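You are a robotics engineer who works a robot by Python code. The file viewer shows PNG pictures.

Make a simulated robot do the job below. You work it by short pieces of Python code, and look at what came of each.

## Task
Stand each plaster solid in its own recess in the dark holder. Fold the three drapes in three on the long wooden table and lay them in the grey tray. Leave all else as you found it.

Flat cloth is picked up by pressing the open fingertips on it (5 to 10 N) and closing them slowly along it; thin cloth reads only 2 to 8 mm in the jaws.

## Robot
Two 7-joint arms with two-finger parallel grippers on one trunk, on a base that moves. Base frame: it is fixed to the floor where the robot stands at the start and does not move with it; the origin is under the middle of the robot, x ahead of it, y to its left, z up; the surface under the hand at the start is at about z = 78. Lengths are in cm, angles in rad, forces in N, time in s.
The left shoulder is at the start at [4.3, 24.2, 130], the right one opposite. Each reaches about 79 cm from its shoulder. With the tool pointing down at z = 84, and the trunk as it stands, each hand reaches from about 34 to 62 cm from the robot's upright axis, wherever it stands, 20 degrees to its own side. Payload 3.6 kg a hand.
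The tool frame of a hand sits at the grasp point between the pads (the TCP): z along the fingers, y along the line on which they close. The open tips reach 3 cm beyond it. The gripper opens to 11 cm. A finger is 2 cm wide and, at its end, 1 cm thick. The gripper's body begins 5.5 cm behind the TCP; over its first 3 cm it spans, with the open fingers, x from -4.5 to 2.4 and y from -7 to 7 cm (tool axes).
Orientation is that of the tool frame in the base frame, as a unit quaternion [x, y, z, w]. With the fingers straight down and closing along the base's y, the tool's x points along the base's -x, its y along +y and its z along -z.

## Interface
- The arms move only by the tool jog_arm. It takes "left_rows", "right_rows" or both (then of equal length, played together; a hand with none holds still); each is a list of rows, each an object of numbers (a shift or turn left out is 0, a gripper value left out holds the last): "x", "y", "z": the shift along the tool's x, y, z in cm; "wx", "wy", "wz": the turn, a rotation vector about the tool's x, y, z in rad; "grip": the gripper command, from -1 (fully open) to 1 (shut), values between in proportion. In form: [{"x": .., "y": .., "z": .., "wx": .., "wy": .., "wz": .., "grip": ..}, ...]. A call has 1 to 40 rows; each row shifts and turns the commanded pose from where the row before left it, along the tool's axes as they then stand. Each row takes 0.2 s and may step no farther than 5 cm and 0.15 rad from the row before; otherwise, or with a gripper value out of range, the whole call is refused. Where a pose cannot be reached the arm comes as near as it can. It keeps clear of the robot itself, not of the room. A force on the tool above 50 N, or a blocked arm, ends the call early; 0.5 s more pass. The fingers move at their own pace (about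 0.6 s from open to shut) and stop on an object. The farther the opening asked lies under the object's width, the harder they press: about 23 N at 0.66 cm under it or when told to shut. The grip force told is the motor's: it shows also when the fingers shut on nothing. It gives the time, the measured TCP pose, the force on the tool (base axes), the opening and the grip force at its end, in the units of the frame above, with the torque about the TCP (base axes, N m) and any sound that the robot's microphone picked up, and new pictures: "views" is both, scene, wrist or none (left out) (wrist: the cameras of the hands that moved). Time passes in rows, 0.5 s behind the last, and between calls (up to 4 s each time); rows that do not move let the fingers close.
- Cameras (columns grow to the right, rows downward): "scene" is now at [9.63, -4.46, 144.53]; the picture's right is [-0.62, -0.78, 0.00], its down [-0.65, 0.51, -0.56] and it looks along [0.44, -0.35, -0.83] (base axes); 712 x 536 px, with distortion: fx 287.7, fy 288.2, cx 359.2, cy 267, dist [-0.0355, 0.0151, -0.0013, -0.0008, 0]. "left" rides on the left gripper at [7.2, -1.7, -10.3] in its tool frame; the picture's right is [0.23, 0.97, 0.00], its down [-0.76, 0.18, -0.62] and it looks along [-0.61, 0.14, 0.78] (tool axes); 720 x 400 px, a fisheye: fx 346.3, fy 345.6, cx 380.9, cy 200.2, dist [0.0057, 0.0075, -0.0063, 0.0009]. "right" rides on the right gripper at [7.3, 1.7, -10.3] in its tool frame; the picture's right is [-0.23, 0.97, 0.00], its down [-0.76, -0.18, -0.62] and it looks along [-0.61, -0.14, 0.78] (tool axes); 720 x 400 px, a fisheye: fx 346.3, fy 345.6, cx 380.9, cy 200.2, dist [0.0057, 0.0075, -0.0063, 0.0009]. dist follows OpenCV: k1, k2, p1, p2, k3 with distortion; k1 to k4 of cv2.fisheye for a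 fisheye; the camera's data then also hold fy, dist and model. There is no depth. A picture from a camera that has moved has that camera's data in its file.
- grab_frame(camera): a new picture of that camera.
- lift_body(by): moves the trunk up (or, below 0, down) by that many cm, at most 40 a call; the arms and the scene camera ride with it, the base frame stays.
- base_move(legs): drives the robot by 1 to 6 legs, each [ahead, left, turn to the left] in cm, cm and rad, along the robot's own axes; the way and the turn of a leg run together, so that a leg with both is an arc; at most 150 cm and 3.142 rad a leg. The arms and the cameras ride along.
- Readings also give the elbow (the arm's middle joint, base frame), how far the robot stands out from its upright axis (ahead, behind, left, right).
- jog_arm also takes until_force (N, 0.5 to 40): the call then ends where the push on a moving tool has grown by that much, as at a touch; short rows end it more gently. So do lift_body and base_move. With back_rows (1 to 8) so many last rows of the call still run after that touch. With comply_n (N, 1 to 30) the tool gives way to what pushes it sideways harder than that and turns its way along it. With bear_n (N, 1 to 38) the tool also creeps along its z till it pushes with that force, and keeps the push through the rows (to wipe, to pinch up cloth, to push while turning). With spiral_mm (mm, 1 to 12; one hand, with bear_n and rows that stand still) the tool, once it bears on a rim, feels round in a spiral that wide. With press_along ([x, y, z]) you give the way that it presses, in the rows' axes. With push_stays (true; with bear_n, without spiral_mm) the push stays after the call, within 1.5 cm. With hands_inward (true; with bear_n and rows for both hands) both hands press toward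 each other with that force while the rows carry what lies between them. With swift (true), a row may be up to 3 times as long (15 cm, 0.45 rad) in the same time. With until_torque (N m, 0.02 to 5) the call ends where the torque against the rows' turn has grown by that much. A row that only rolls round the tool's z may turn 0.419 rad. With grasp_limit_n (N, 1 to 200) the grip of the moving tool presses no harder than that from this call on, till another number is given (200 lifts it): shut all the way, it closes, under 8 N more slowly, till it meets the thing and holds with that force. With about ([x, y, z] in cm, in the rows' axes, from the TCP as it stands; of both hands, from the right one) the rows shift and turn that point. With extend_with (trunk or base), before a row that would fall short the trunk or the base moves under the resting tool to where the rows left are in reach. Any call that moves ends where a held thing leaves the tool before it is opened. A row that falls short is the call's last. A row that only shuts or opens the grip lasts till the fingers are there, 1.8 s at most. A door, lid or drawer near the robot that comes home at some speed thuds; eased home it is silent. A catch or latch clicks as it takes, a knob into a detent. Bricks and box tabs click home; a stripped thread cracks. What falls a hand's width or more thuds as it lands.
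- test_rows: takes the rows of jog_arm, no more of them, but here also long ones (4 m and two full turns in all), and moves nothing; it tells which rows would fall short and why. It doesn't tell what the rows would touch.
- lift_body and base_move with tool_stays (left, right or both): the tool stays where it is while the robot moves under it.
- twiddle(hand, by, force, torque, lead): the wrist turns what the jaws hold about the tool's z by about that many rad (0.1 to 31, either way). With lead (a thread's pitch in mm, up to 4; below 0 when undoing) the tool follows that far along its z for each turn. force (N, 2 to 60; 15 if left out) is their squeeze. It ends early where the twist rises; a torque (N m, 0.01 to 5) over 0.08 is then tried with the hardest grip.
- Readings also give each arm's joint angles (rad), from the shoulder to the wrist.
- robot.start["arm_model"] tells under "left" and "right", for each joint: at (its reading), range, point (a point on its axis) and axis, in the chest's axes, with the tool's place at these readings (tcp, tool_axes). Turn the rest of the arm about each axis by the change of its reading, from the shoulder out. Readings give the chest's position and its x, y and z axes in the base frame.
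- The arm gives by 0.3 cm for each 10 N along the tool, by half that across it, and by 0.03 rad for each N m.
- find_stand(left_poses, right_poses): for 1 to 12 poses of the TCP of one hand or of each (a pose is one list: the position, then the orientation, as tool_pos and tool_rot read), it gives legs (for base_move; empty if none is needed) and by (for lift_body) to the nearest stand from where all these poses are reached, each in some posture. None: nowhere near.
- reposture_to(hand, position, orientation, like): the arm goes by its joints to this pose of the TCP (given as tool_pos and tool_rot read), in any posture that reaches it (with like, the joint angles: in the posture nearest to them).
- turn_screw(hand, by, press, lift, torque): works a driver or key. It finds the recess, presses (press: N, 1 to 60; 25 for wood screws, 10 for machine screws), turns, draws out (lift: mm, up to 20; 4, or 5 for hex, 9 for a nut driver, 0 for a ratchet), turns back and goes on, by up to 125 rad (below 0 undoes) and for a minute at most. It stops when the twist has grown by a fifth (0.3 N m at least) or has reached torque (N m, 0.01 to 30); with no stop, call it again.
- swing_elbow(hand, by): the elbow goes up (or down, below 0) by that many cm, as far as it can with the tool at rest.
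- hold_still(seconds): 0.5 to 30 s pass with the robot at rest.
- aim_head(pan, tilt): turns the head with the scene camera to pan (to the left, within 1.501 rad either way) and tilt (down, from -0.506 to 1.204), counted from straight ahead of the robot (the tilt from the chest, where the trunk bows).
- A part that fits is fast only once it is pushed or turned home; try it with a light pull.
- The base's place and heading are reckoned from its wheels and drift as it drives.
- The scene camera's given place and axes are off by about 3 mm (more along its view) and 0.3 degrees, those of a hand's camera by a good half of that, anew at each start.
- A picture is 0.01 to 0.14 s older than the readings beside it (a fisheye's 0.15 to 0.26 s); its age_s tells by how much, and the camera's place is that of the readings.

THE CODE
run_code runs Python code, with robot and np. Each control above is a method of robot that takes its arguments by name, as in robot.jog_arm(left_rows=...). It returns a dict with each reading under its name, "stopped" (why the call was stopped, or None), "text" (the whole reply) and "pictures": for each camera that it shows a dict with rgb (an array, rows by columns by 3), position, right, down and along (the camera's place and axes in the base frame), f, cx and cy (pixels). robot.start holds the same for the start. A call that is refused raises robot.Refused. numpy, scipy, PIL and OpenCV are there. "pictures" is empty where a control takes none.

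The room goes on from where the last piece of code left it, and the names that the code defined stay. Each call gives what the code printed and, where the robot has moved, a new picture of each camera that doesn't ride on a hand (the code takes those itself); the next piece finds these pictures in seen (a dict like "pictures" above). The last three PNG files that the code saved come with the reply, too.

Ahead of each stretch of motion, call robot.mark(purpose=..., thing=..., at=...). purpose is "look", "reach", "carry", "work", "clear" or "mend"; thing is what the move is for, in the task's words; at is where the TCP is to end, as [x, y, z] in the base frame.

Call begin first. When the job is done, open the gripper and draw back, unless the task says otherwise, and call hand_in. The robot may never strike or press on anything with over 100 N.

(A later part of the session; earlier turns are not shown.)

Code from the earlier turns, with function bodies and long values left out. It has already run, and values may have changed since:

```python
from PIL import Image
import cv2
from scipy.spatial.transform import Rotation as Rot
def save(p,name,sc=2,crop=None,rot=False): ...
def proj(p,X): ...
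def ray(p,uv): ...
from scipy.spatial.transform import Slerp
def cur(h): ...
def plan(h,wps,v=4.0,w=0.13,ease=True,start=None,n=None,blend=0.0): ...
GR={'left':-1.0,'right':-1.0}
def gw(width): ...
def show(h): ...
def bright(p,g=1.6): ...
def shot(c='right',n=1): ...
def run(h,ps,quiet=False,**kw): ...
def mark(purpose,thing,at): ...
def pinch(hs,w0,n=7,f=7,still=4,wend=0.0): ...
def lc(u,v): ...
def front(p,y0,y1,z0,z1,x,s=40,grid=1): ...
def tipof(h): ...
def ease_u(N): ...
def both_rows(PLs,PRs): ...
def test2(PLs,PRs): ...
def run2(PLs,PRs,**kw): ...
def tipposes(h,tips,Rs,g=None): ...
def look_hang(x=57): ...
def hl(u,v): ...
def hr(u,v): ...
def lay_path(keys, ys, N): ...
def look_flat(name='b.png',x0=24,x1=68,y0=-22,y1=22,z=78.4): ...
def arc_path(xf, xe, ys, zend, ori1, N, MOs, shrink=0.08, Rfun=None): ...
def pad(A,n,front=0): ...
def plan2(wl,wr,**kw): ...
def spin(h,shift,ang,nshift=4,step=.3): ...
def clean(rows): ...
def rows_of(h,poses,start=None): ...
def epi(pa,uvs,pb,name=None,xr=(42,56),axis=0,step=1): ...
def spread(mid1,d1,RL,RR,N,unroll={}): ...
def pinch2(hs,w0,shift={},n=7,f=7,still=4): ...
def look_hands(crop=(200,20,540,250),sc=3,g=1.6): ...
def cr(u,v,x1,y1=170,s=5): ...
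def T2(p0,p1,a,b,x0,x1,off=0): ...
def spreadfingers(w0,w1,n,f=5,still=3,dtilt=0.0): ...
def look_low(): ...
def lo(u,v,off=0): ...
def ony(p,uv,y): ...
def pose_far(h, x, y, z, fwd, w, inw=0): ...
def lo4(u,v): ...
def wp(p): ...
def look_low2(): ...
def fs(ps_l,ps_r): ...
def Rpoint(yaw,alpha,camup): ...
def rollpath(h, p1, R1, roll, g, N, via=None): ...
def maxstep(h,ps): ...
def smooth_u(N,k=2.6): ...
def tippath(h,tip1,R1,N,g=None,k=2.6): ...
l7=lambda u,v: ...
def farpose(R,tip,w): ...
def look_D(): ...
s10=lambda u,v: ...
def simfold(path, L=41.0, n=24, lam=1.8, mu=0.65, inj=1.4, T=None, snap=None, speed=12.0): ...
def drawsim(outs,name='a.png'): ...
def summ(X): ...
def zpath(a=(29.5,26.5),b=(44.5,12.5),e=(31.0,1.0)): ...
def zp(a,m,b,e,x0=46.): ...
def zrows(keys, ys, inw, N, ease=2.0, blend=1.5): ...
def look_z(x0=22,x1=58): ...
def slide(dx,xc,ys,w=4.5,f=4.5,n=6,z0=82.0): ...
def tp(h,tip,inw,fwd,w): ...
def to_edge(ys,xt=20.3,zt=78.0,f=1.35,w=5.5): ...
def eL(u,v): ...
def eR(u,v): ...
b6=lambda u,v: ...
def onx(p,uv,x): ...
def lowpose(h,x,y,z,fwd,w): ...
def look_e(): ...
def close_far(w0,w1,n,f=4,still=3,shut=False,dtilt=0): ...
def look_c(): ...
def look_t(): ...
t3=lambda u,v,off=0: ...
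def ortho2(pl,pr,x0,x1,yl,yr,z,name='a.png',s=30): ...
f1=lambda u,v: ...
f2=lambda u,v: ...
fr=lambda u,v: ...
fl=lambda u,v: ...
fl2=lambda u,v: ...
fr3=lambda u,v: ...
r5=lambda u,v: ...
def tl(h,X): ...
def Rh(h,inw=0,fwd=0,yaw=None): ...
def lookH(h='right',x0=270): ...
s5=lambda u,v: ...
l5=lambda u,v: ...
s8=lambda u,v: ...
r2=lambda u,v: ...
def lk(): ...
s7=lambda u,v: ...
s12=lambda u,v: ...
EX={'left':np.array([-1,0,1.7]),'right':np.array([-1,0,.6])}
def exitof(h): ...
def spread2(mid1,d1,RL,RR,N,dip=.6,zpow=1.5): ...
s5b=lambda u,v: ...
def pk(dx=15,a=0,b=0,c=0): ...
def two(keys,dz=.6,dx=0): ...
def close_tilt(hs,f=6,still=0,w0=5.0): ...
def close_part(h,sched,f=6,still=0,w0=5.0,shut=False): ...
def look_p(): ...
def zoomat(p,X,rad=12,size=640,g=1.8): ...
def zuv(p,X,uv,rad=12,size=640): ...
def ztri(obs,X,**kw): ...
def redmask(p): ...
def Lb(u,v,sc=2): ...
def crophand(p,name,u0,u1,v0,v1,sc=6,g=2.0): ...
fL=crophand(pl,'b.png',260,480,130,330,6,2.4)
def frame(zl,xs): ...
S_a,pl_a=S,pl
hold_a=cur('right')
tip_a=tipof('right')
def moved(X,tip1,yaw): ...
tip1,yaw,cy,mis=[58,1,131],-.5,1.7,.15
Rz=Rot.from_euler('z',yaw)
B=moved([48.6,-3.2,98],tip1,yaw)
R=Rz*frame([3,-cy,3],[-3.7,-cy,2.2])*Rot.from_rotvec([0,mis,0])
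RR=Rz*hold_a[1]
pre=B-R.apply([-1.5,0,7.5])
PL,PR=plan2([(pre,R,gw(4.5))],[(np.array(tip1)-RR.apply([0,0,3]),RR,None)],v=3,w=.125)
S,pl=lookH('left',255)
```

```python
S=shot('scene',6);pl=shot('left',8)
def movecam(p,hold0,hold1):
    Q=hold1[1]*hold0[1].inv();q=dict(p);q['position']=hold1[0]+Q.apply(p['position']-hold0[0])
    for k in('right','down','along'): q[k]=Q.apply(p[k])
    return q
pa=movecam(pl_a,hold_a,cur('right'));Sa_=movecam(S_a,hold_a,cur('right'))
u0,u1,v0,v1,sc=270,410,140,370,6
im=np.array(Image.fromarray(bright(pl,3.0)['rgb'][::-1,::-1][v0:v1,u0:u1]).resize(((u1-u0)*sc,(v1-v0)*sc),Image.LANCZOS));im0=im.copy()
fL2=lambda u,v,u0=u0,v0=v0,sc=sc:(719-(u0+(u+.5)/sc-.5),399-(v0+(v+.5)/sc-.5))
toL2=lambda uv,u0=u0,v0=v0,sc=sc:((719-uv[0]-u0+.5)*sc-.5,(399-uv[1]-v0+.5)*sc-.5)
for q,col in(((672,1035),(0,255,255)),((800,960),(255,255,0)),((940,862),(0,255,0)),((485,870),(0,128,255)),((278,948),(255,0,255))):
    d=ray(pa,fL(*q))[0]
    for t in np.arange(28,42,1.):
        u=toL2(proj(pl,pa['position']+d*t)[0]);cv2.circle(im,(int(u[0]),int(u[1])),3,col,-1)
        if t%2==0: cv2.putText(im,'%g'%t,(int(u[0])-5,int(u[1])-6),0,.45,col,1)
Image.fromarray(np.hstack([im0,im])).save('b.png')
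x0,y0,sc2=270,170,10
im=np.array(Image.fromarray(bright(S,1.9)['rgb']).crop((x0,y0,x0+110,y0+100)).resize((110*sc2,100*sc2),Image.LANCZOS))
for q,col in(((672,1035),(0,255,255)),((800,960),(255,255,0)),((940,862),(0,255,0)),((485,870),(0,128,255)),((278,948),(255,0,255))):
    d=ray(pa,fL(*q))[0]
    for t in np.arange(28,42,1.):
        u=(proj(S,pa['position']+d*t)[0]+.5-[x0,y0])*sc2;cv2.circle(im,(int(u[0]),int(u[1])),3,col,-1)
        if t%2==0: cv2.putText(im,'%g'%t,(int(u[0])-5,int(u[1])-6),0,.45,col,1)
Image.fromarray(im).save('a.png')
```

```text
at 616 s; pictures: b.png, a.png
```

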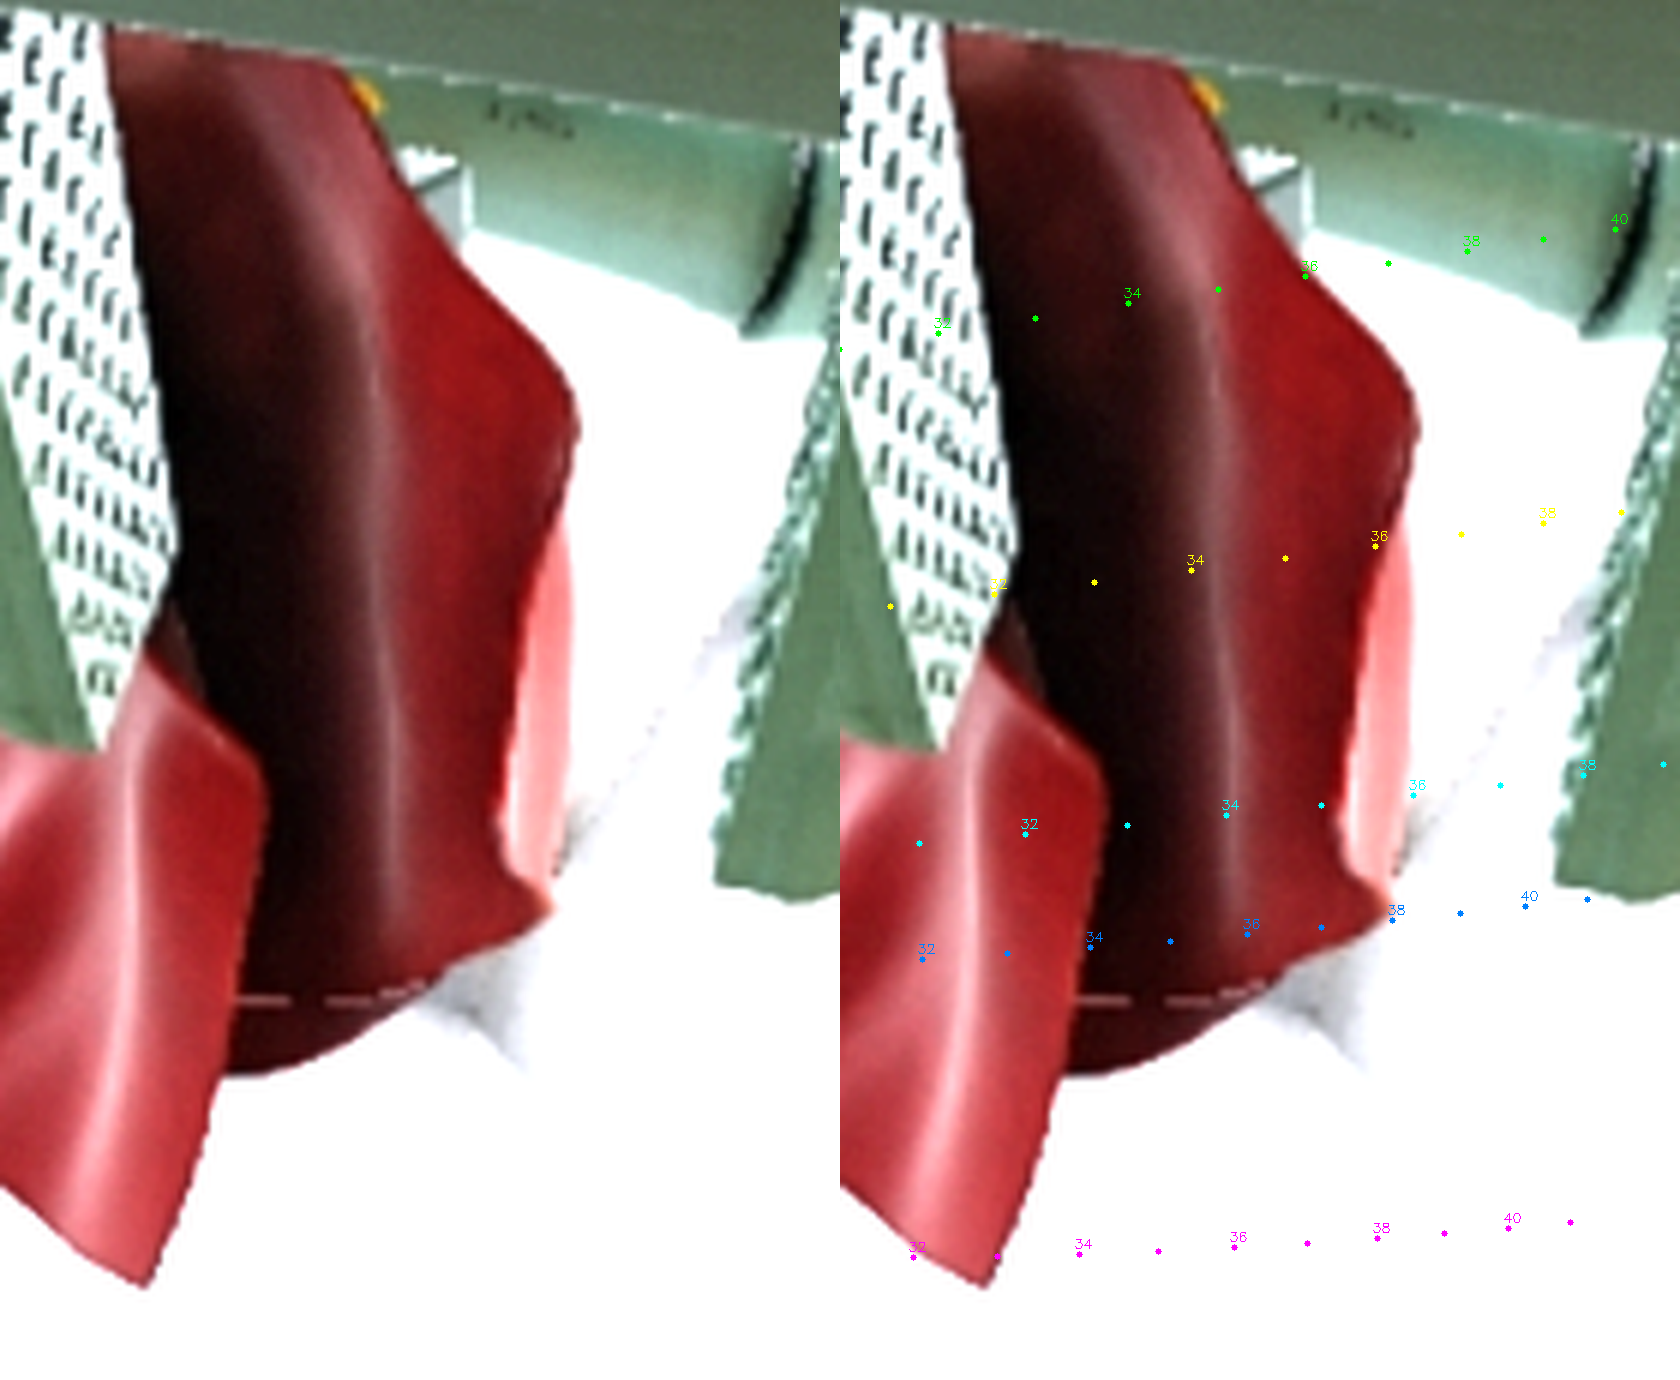

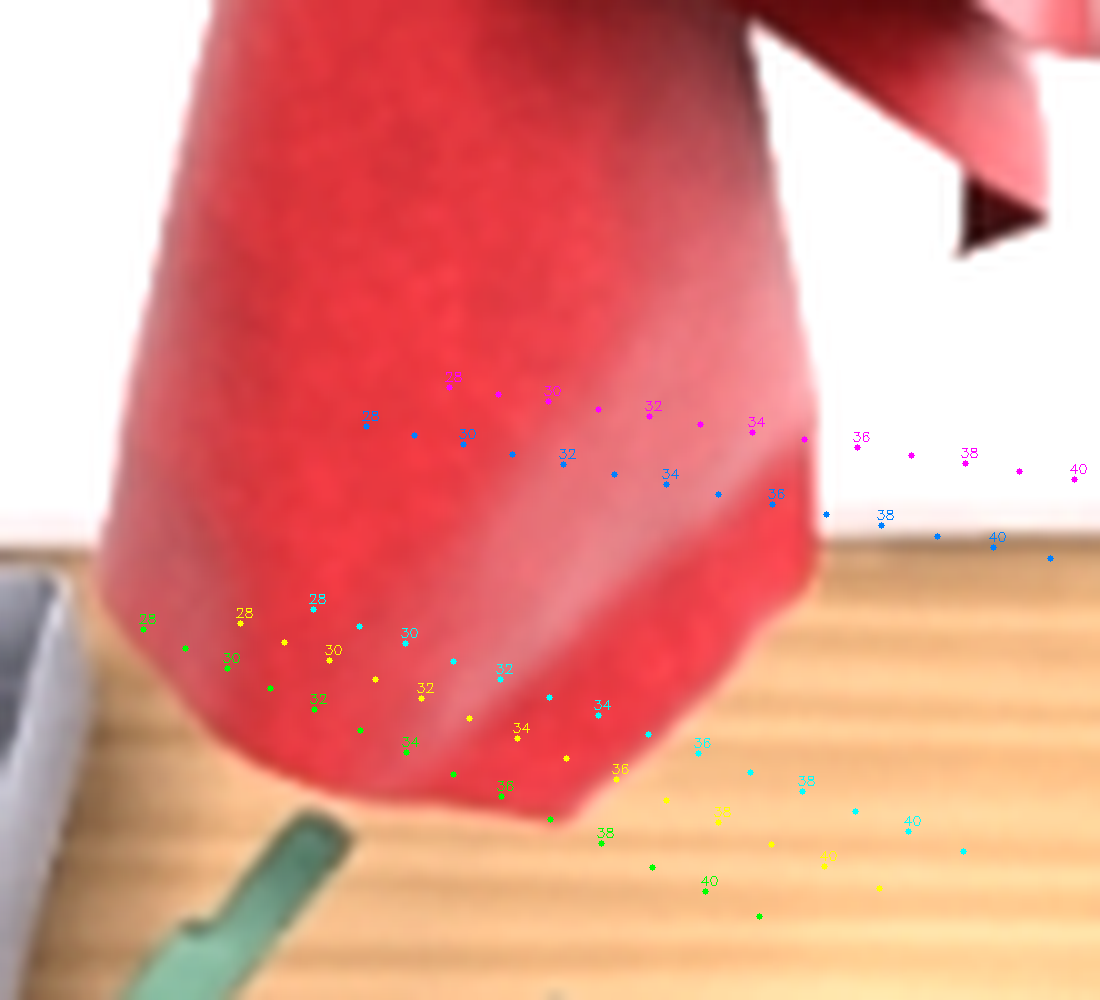

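```python
def onray(q,t): return pa['position']+ray(pa,fL(*q))[0]*t
B=onray((672,1035),35.2);s1=onray((800,960),36.1);s2=onray((940,862),36.0);l1=onray((485,870),37.7);A=onray((278,948),32.9);sb=onray((850,927),37.1)
for n,X in(('B',B),('s1',s1),('bump',sb),('s2',s2),('l1',l1),('A',A)): print(n,X.round(2),tl('left',X),np.linalg.norm(X-B).round(2))
es=(s1-B)/np.linalg.norm(s1-B);el=(l1-B)/np.linalg.norm(l1-B);print(np.degrees(np.arccos(es@el)),cur('left')[1].inv().apply([es,el]).round(2))
print('hold',tl('left',tipof('right')),np.linalg.norm(tipof('right')-B));show('left')
```

```text
B [ 53.9   3.2 105.9] [-1.74 -0.5   7.91] 0.0
s1 [ 51.53   3.61 107.05] [-4.27 -0.39  7.09] 2.66
bump [ 50.24   3.3  107.6 ] [-5.65 -0.78  6.93] 4.04
s2 [ 49.58   5.2  108.52] [-6.59  0.95  5.91] 5.44
l1 [ 55.59  -0.29 109.09] [-2.65 -0.88 12.83] 5.02
A [ 60.6    2.77 107.54] [ 2.47  2.37 12.57] 6.91
97.60723079779028 [[-0.95  0.04 -0.31]
 [-0.18 -0.08  0.98]]
hold [-14.4   12.87  25.94] 25.77031510722003
t 614.2 stop None left pos [51.36, 8.74, 100.55] rot [0.3317, 0.32, -0.0756, 0.8842] F [-0.68, -0.19, -0.5] T [-0.07, 0.03, 0.08] w 4.32 gf 0.1 q [0.138, -0.106, 0.026, 1.606, 2.492, -1.189, -2.335] elb [12.65, 20.47, 91.11] chest [7.04, -0.44, 122.25]
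at 616 s; pictures: none, as the robot has not moved
```

```python
R1=cur('left')[1]*Rot.from_rotvec([0,-.12,0])
p1=B-R1.apply([0.85,0.05,0.65]);print(p1,[R1.inv().apply(X-p1).round(2) for X in(B,s1,sb,l1,A)])
ps=plan('left',[(p1,R1,gw(4.0))],v=2.0)
t=robot.test_rows(left_rows=rows_of('left',ps))['text'];print(len(ps),t[:200])
if 'every row' in t and 'short' not in t:
    mark('reach','red drape',p1)
    ps+=[(p1,R1,gw(w)) for w in(3.2,2.0,1.0)]+[(p1,R1,1.0)]
    run('left',ps)
    S=shot('scene',5);pl=shot('left',5)
    save(bright(S,1.9),'a.png',7,crop=(260,150,400,310))
    crophand(pl,'b.png',250,450,130,370,5,2.6)
```

```text
[ 52.897   3.576 105.919] [array([0.85, 0.05, 0.65]), array([-1.76,  0.16,  0.14]), array([-3.15, -0.23,  0.15]), array([ 0.53, -0.34,  5.64]), array([5.59, 2.92, 4.78])]
6 every row is in reach
t 628.8 stop None left pos [52.89, 3.58, 105.91] rot [0.3282, 0.2678, -0.0947, 0.9009] F [-0.41, 0.05, -0.2] T [-0.03, 0.04, 0.04] w 0.23 gf 4.1 q [0.255, -0.122, -0.113, 1.588, 2.513, -1.094, -2.41] elb [16.23, 19.52, 91.79] chest [7.04, -0.45, 122.26]
  >> left_mean force: [-0.44, 0.03, -0.35]
  >> right_mean force: [-0.96, -0.31, -0.68]
  >> left joints allow a turn about the tool's z of: [0.0, -5.585]
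at 629 s; pictures: scene, a.png, b.png
```

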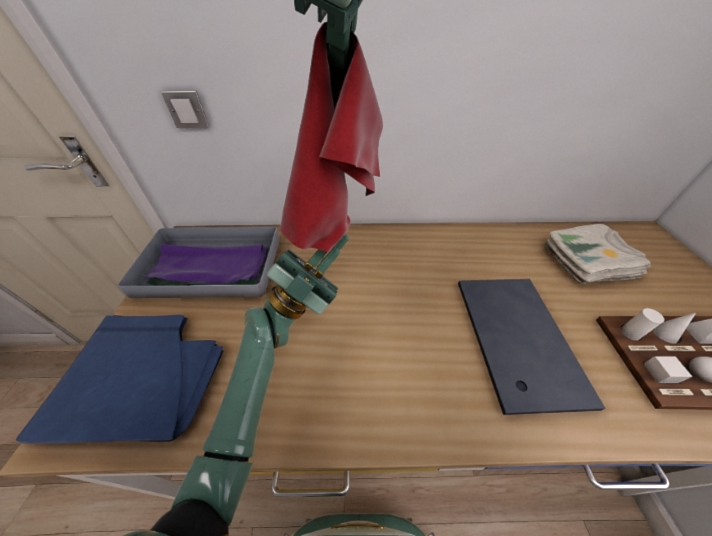

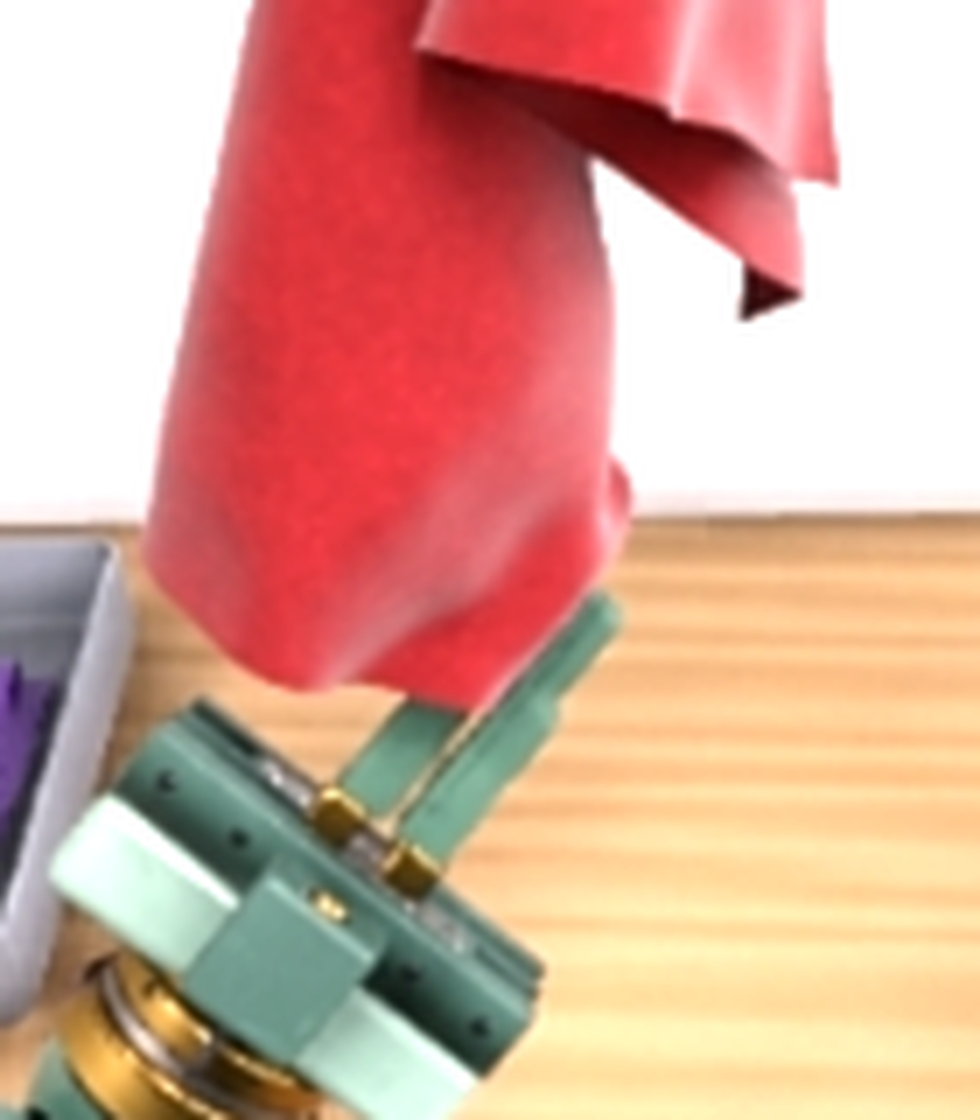

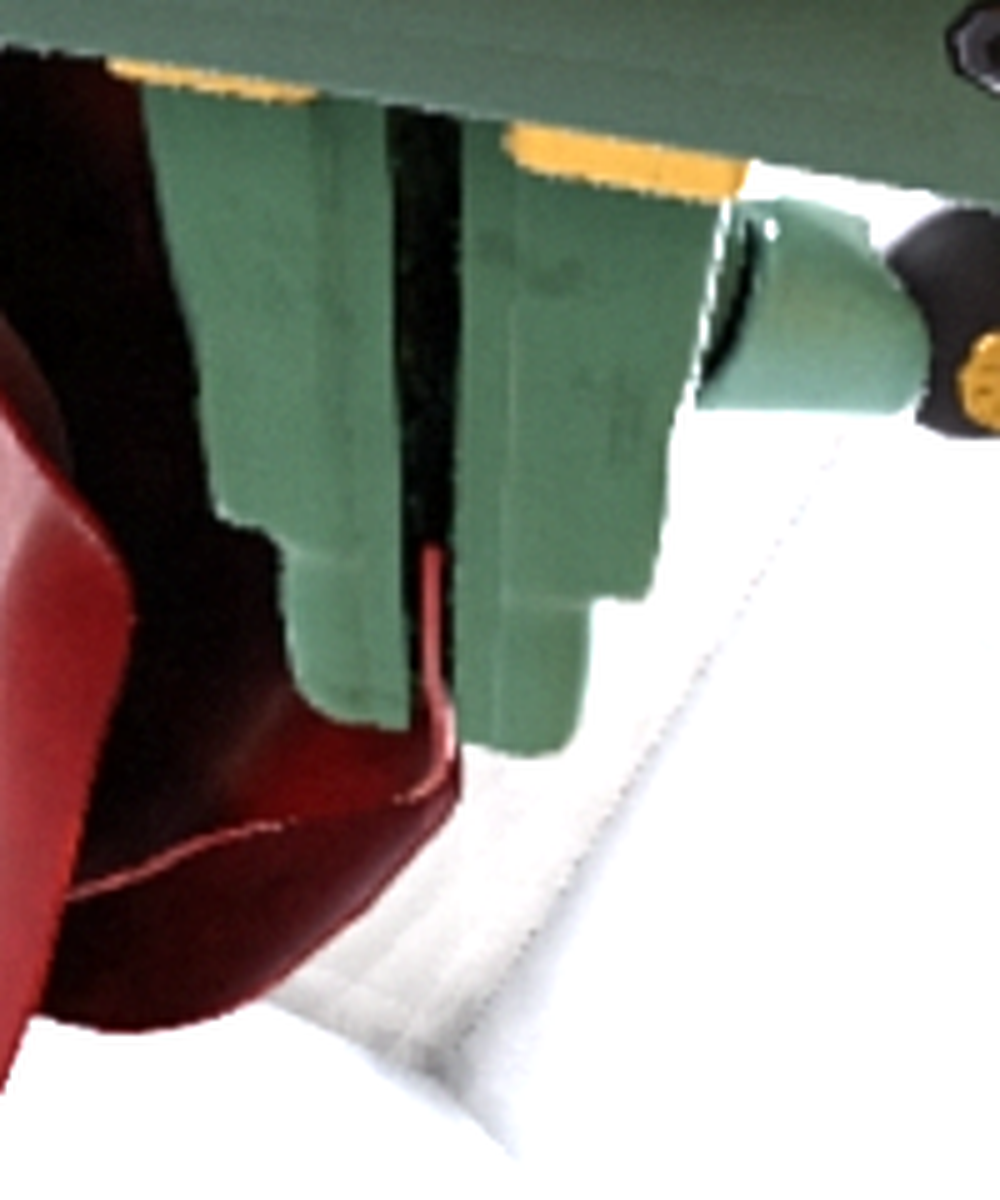

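```python
def onplane(p,uv,h):
    P,R=cur(h);n=R.apply([0,1,0]);d=ray(p,uv)[0];return tl(h,p['position']+d*((P-p['position'])@n)/(d@n))
EX['left']=np.array([0,0,1.7]);EX['right']=np.array([0,0,2.0])
def swap(pl1,pr1,RL,RR,N,dip=2.5,via=None):
    a,b=exitof('left'),exitof('right');v0=b-a;d0=np.linalg.norm(v0);v0=v0/d0;v1=np.array(pr1,float)-pl1;d1=np.linalg.norm(v1);v1=v1/d1
    ax=np.cross(v0,v1);ang=np.arctan2(np.linalg.norm(ax),v0@v1);ax/=np.linalg.norm(ax);m0=(a+b)/2;m1=(np.array(pl1,float)+pr1)/2
    sl={h:Slerp([0,1],Rot.concatenate([cur(h)[1],R])) for h,R in(('left',RL),('right',RR))};out={'left':[],'right':[]}
    for u in smooth_u(N,2.2):
        v=Rot.from_rotvec(ax*ang*u).apply(v0)*(d0+(d1-d0)*u-dip*np.sin(np.pi*u)**.7)/2;m=m0+(m1-m0)*u
        for h,s in(('left',-1),('right',1)): R=sl[h](u);out[h].append((m+s*v-R.apply(EX[h]),R,GR[h]))
        print(round(u,2),(m-v).round(0),(m+v).round(0),'dir in left tool',sl['left'](u).inv().apply(v/np.linalg.norm(v)).round(2))
    return out['left'],out['right']
RL=Rh('left',.1,.4);RR=Rh('right',.95,.3)
PL,PR=swap([52,10,124.5],[52,-5,111],RL,RR,20)
e=PR[-1];PR2=[(e[0],e[1],gw(2.5)),(e[0],e[1],gw(4))];GRs=GR['right'];GR['right']=gw(4)
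PR2+=plan('right',[([50,-14,99],Rh('right',1.2,.2),gw(4))],start=e[:2],v=3);GR['right']=GRs
PLx=PL+[PL[-1]]*len(PR2);PRx=PR+PR2
print(maxstep('left',PLx),maxstep('right',PRx));ok=test2(PLx,PRx)
```

```text
0.02 [ 53.   3. 107.] [ 57.   0. 132.] dir in left tool [-0.43  0.52  0.74]
0.07 [ 53.   4. 108.] [ 57.  -1. 131.] dir in left tool [-0.47  0.48  0.74]
0.13 [ 53.   6. 108.] [ 57.  -2. 130.] dir in left tool [-0.52  0.43  0.74]
0.18 [ 53.   7. 109.] [ 57.  -3. 129.] dir in left tool [-0.56  0.38  0.74]
0.23 [ 53.   8. 110.] [ 57.  -4. 128.] dir in left tool [-0.6   0.33  0.73]
0.29 [ 52.   9. 111.] [ 57.  -5. 127.] dir in left tool [-0.64  0.28  0.72]
0.34 [ 52.  10. 112.] [ 56.  -6. 126.] dir in left tool [-0.67  0.23  0.7 ]
0.39 [ 52.  10. 113.] [ 56.  -6. 125.] dir in left tool [-0.7   0.17  0.69]
0.45 [ 52.  11. 114.] [ 56.  -7. 124.] dir in left tool [-0.73  0.12  0.68]
0.5 [ 52.  11. 115.] [ 55.  -7. 122.] dir in left tool [-0.75  0.07  0.66]
0.55 [ 52.  12. 116.] [ 55.  -7. 121.] dir in left tool [-0.76  0.01  0.65]
0.61 [ 52.  12. 117.] [ 55.  -8. 120.] dir in left tool [-0.77 -0.04  0.64]
0.66 [ 52.  12. 118.] [ 54.  -8. 119.] dir in left tool [-0.77 -0.08  0.63]
0.71 [ 52.  12. 119.] [ 54.  -7. 117.] dir in left tool [-0.77 -0.13  0.63]
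0.77 [ 52.  12. 120.] [ 54.  -7. 116.] dir in left tool [-0.76 -0.16  0.63]
0.82 [ 52.  12. 121.] [ 53.  -7. 115.] dir in left tool [-0.75 -0.2   0.64]
0.87 [ 52.  11. 122.] [ 53.  -6. 114.] dir in left tool [-0.73 -0.22  0.65]
0.93 [ 52.  11. 123.] [ 53.  -6. 113.] dir in left tool [-0.71 -0.24  0.66]
0.98 [ 52.  10. 124.] [ 52.  -5. 112.] dir in left tool [-0.69 -0.26  0.68]
1.0 [ 52.  10. 124.] [ 52.  -5. 111.] dir in left tool [-0.68 -0.26  0.69]
(np.float64(0.10420793421611774), np.float64(1.5982855644990375)) (np.float64(0.04849754768379844), np.float64(2.726713743354053))
29 rows: every row is in reach
at 629 s; pictures: scene
```

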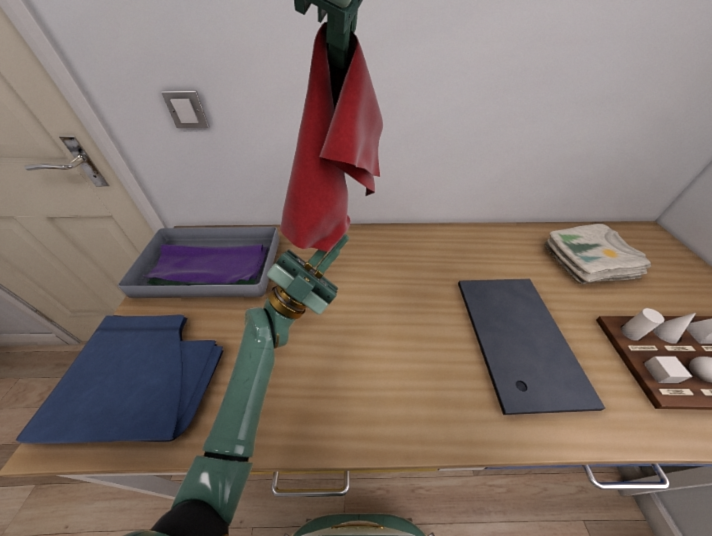

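```python
import io,contextlib
with contextlib.redirect_stdout(io.StringIO()): PL,PR=swap([52,10,124.5],[52,-5,111],RL,RR,17)
print(maxstep('left',PL))
if test2(PL,PR):
    mark('carry','red drape',PL[-1][0])
    run2(PL,PR)
    S,pl,pr=look_hang()
```

```text
(np.float64(0.12408574825734259), np.float64(1.8774448669199102))
17 rows: every row is in reach
t 632.7 stop None left pos [51.31, 10.21, 126.01] rot [0.6984, 0.6852, 0.1058, 0.1776] F [-0.4, -0.05, -1.2] T [-0.01, -0.1, 0.01] w 0.23 gf 4.7 q [1.943, 0.527, -1.185, 1.782, 2.356, -2.265, 0.483] elb [36.32, 36.89, 130.31] chest [7.04, -0.46, 122.27]
t 632.7 stop None right pos [51.49, -6.63, 112.12] rot [0.6676, -0.5737, -0.2285, -0.416] F [-0.42, -0.66, -0.7] T [0.1, -0.06, -0.03] w 0.26 gf 11.4 q [1.351, 0.78, -1.119, 1.909, 2.03, -1.059, -0.463] elb [31.79, -44.9, 115.29] chest [7.04, -0.46, 122.27]
  >> left joints allow a turn about the tool's z of: [3.84, -3.491]
  >> right joints allow a turn about the tool's z of: [4.189, -2.793]
at 633 s; pictures: scene, a.png, c.png
```

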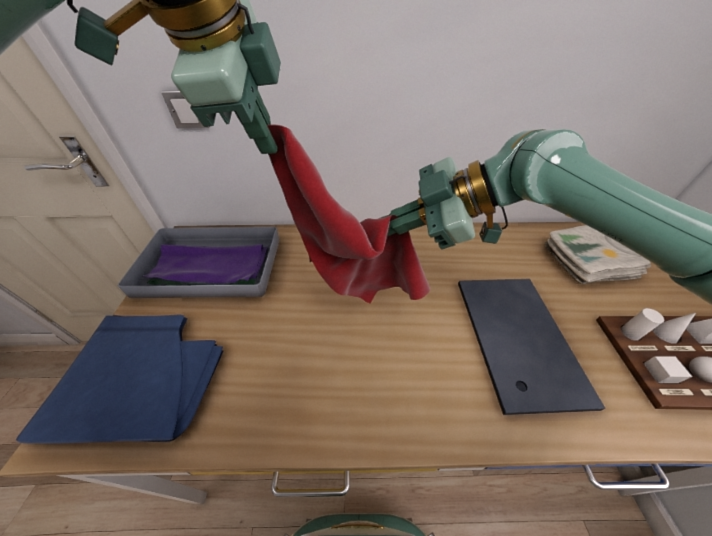

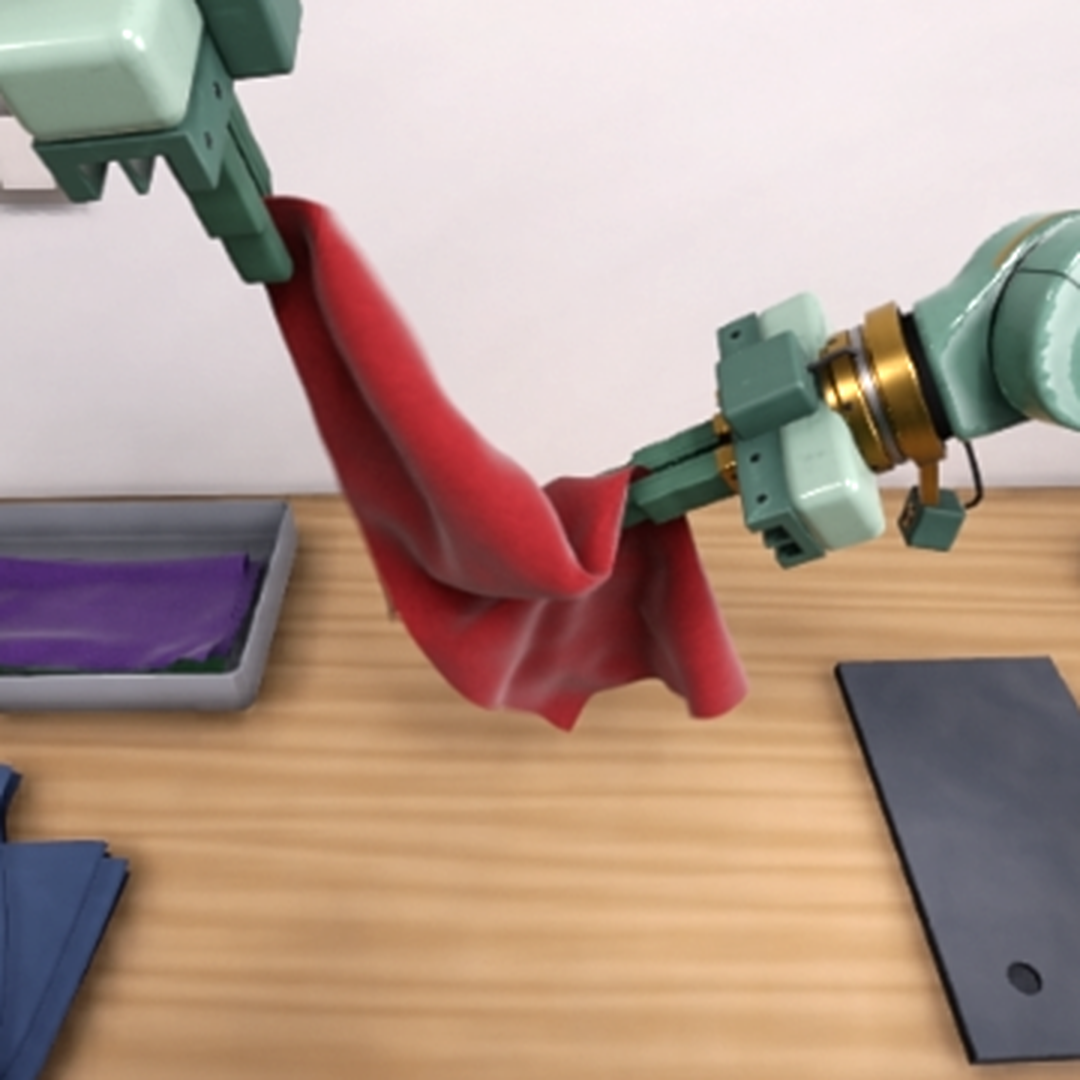

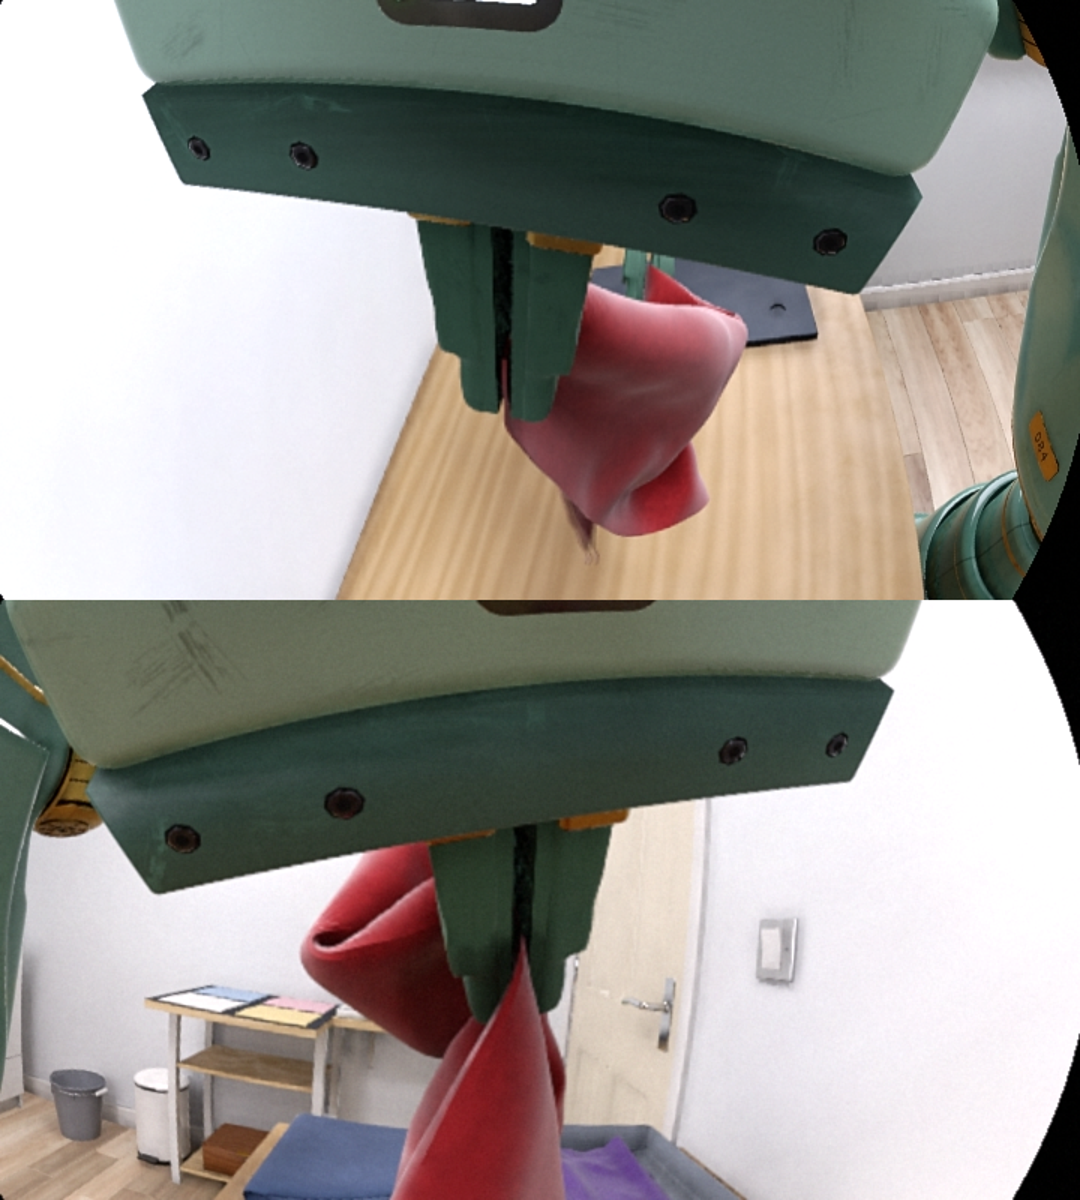

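```python
p0,R0=cur('right');PR2=[(p0,R0,gw(2.5)),(p0+[0,-.4,0.1],R0,gw(4))];GR['right']=gw(4)
PR2+=plan('right',[([51,-11,110],None,gw(4)),([51,-13,100],Rh('right',1.2,.2),gw(4))],start=PR2[-1][:2],v=3,blend=1)
t=robot.test_rows(right_rows=rows_of('right',PR2))['text'];print(t[:200])
mark('clear','red drape',[51,-13,100])
run('right',PR2);show('left')
```

```text
every row is in reach
t 636.8 stop None right pos [50.95, -13.07, 99.96] rot [0.6199, -0.5431, -0.3384, -0.4542] F [0.08, -0.59, -0.4] T [0.07, -0.02, 0.02] w 4.06 gf 0.0 q [0.902, 0.86, -0.965, 1.707, 2.433, -1.033, -1.15] elb [25.49, -46.83, 107.5] chest [7.03, -0.47, 122.27]
  >> right joints allow a turn about the tool's z of: [4.538, -2.793]
t 636.8 stop None left pos [51.36, 10.21, 126.04] rot [0.6984, 0.6852, 0.1058, 0.1776] F [-0.46, -0.36, -0.8] T [0.05, -0.07, 0.03] w 0.23 gf 4.1 q [1.944, 0.527, -1.187, 1.778, 2.358, -2.265, 0.48] elb [36.32, 36.89, 130.31] chest [7.03, -0.47, 122.27]
at 637 s; pictures: scene
```

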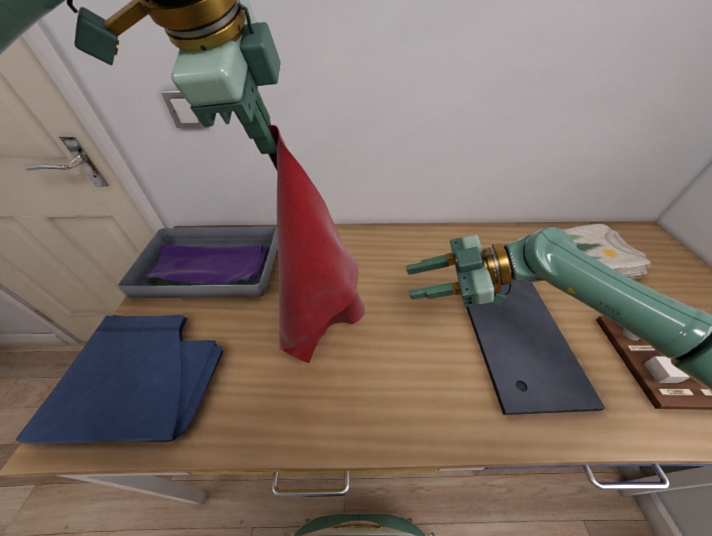

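```python
S,pr=lookH('right',210)
pl=shot('left',3);Image.fromarray(bright(pl,1.7)['rgb'][::-1,::-1]).resize((1440,800),Image.LANCZOS).save('c.png')
```

```text
at 639 s; pictures: a.png, b.png, c.png
```

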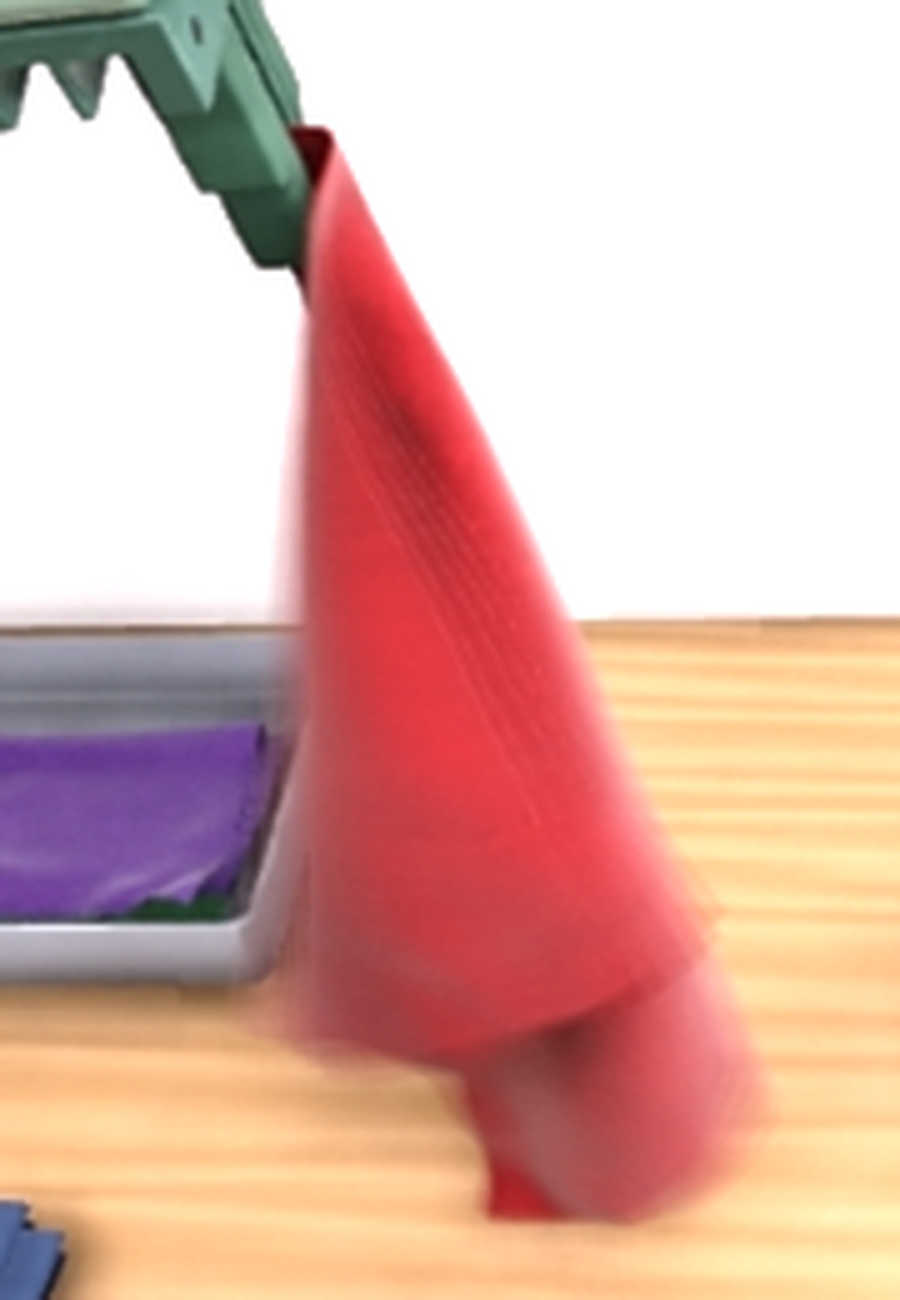

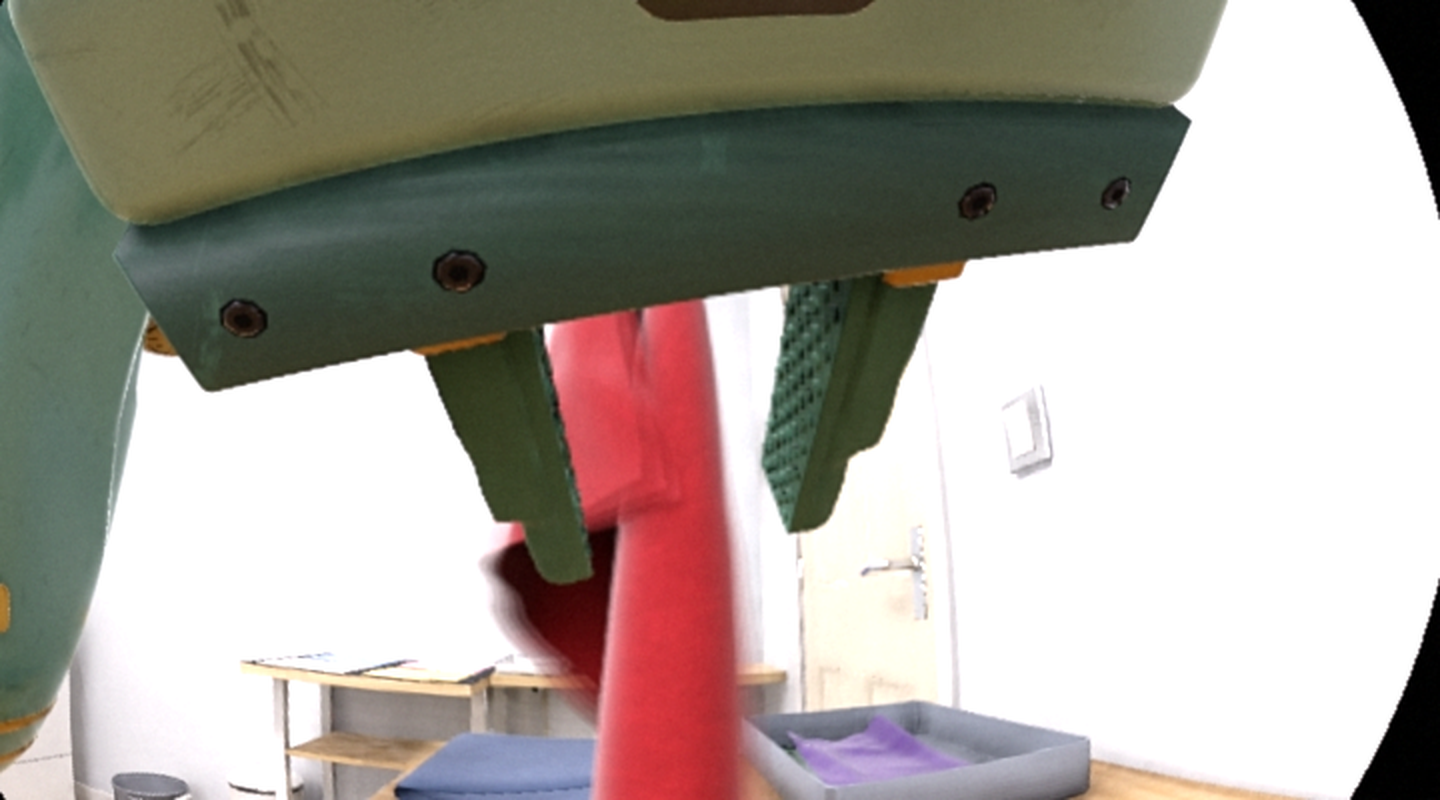

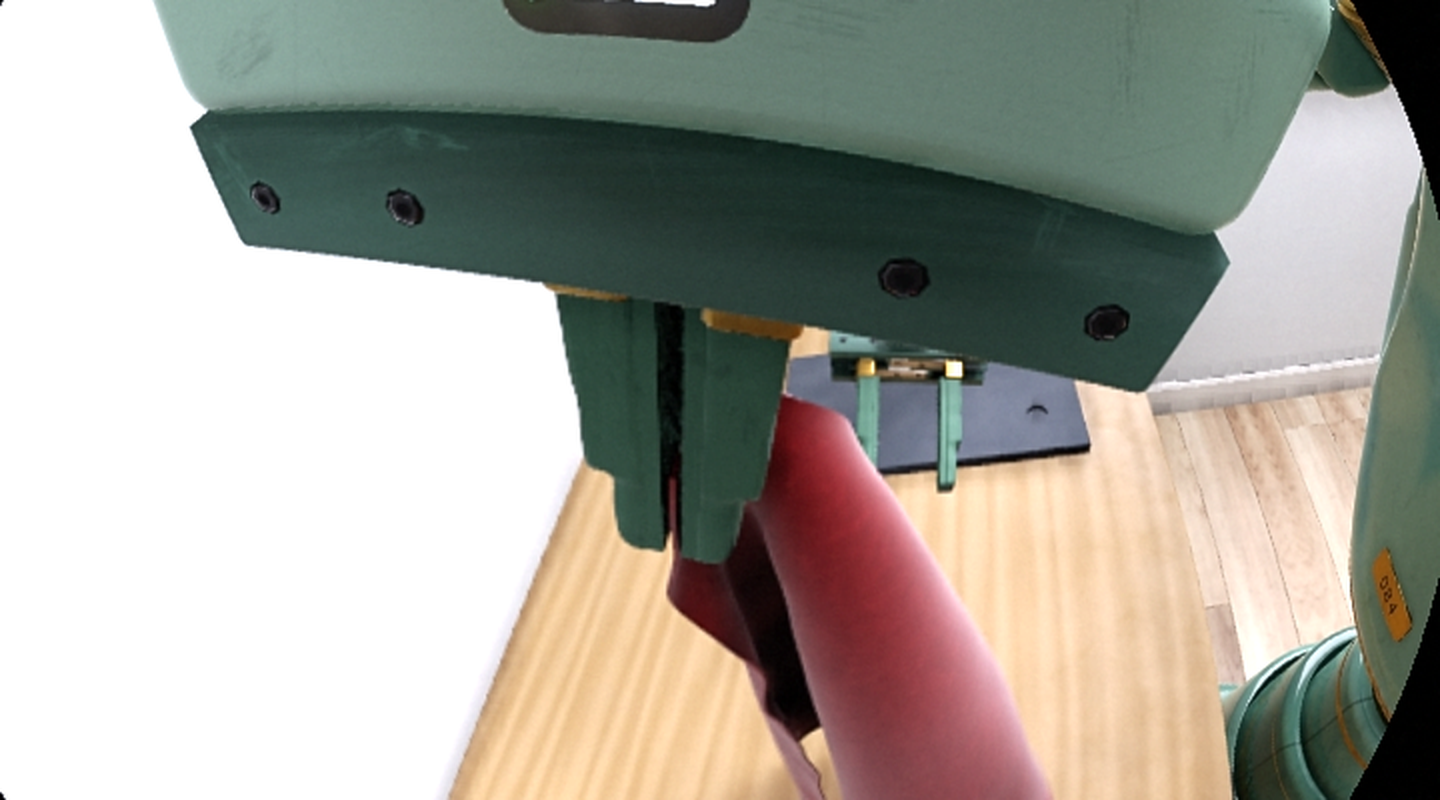

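```python
S,pr=lookH('right',225)
fR=crophand(pr,'c.png',220,440,140,400,5,1.7)
```

```text
at 643 s; pictures: a.png, b.png, c.png
```

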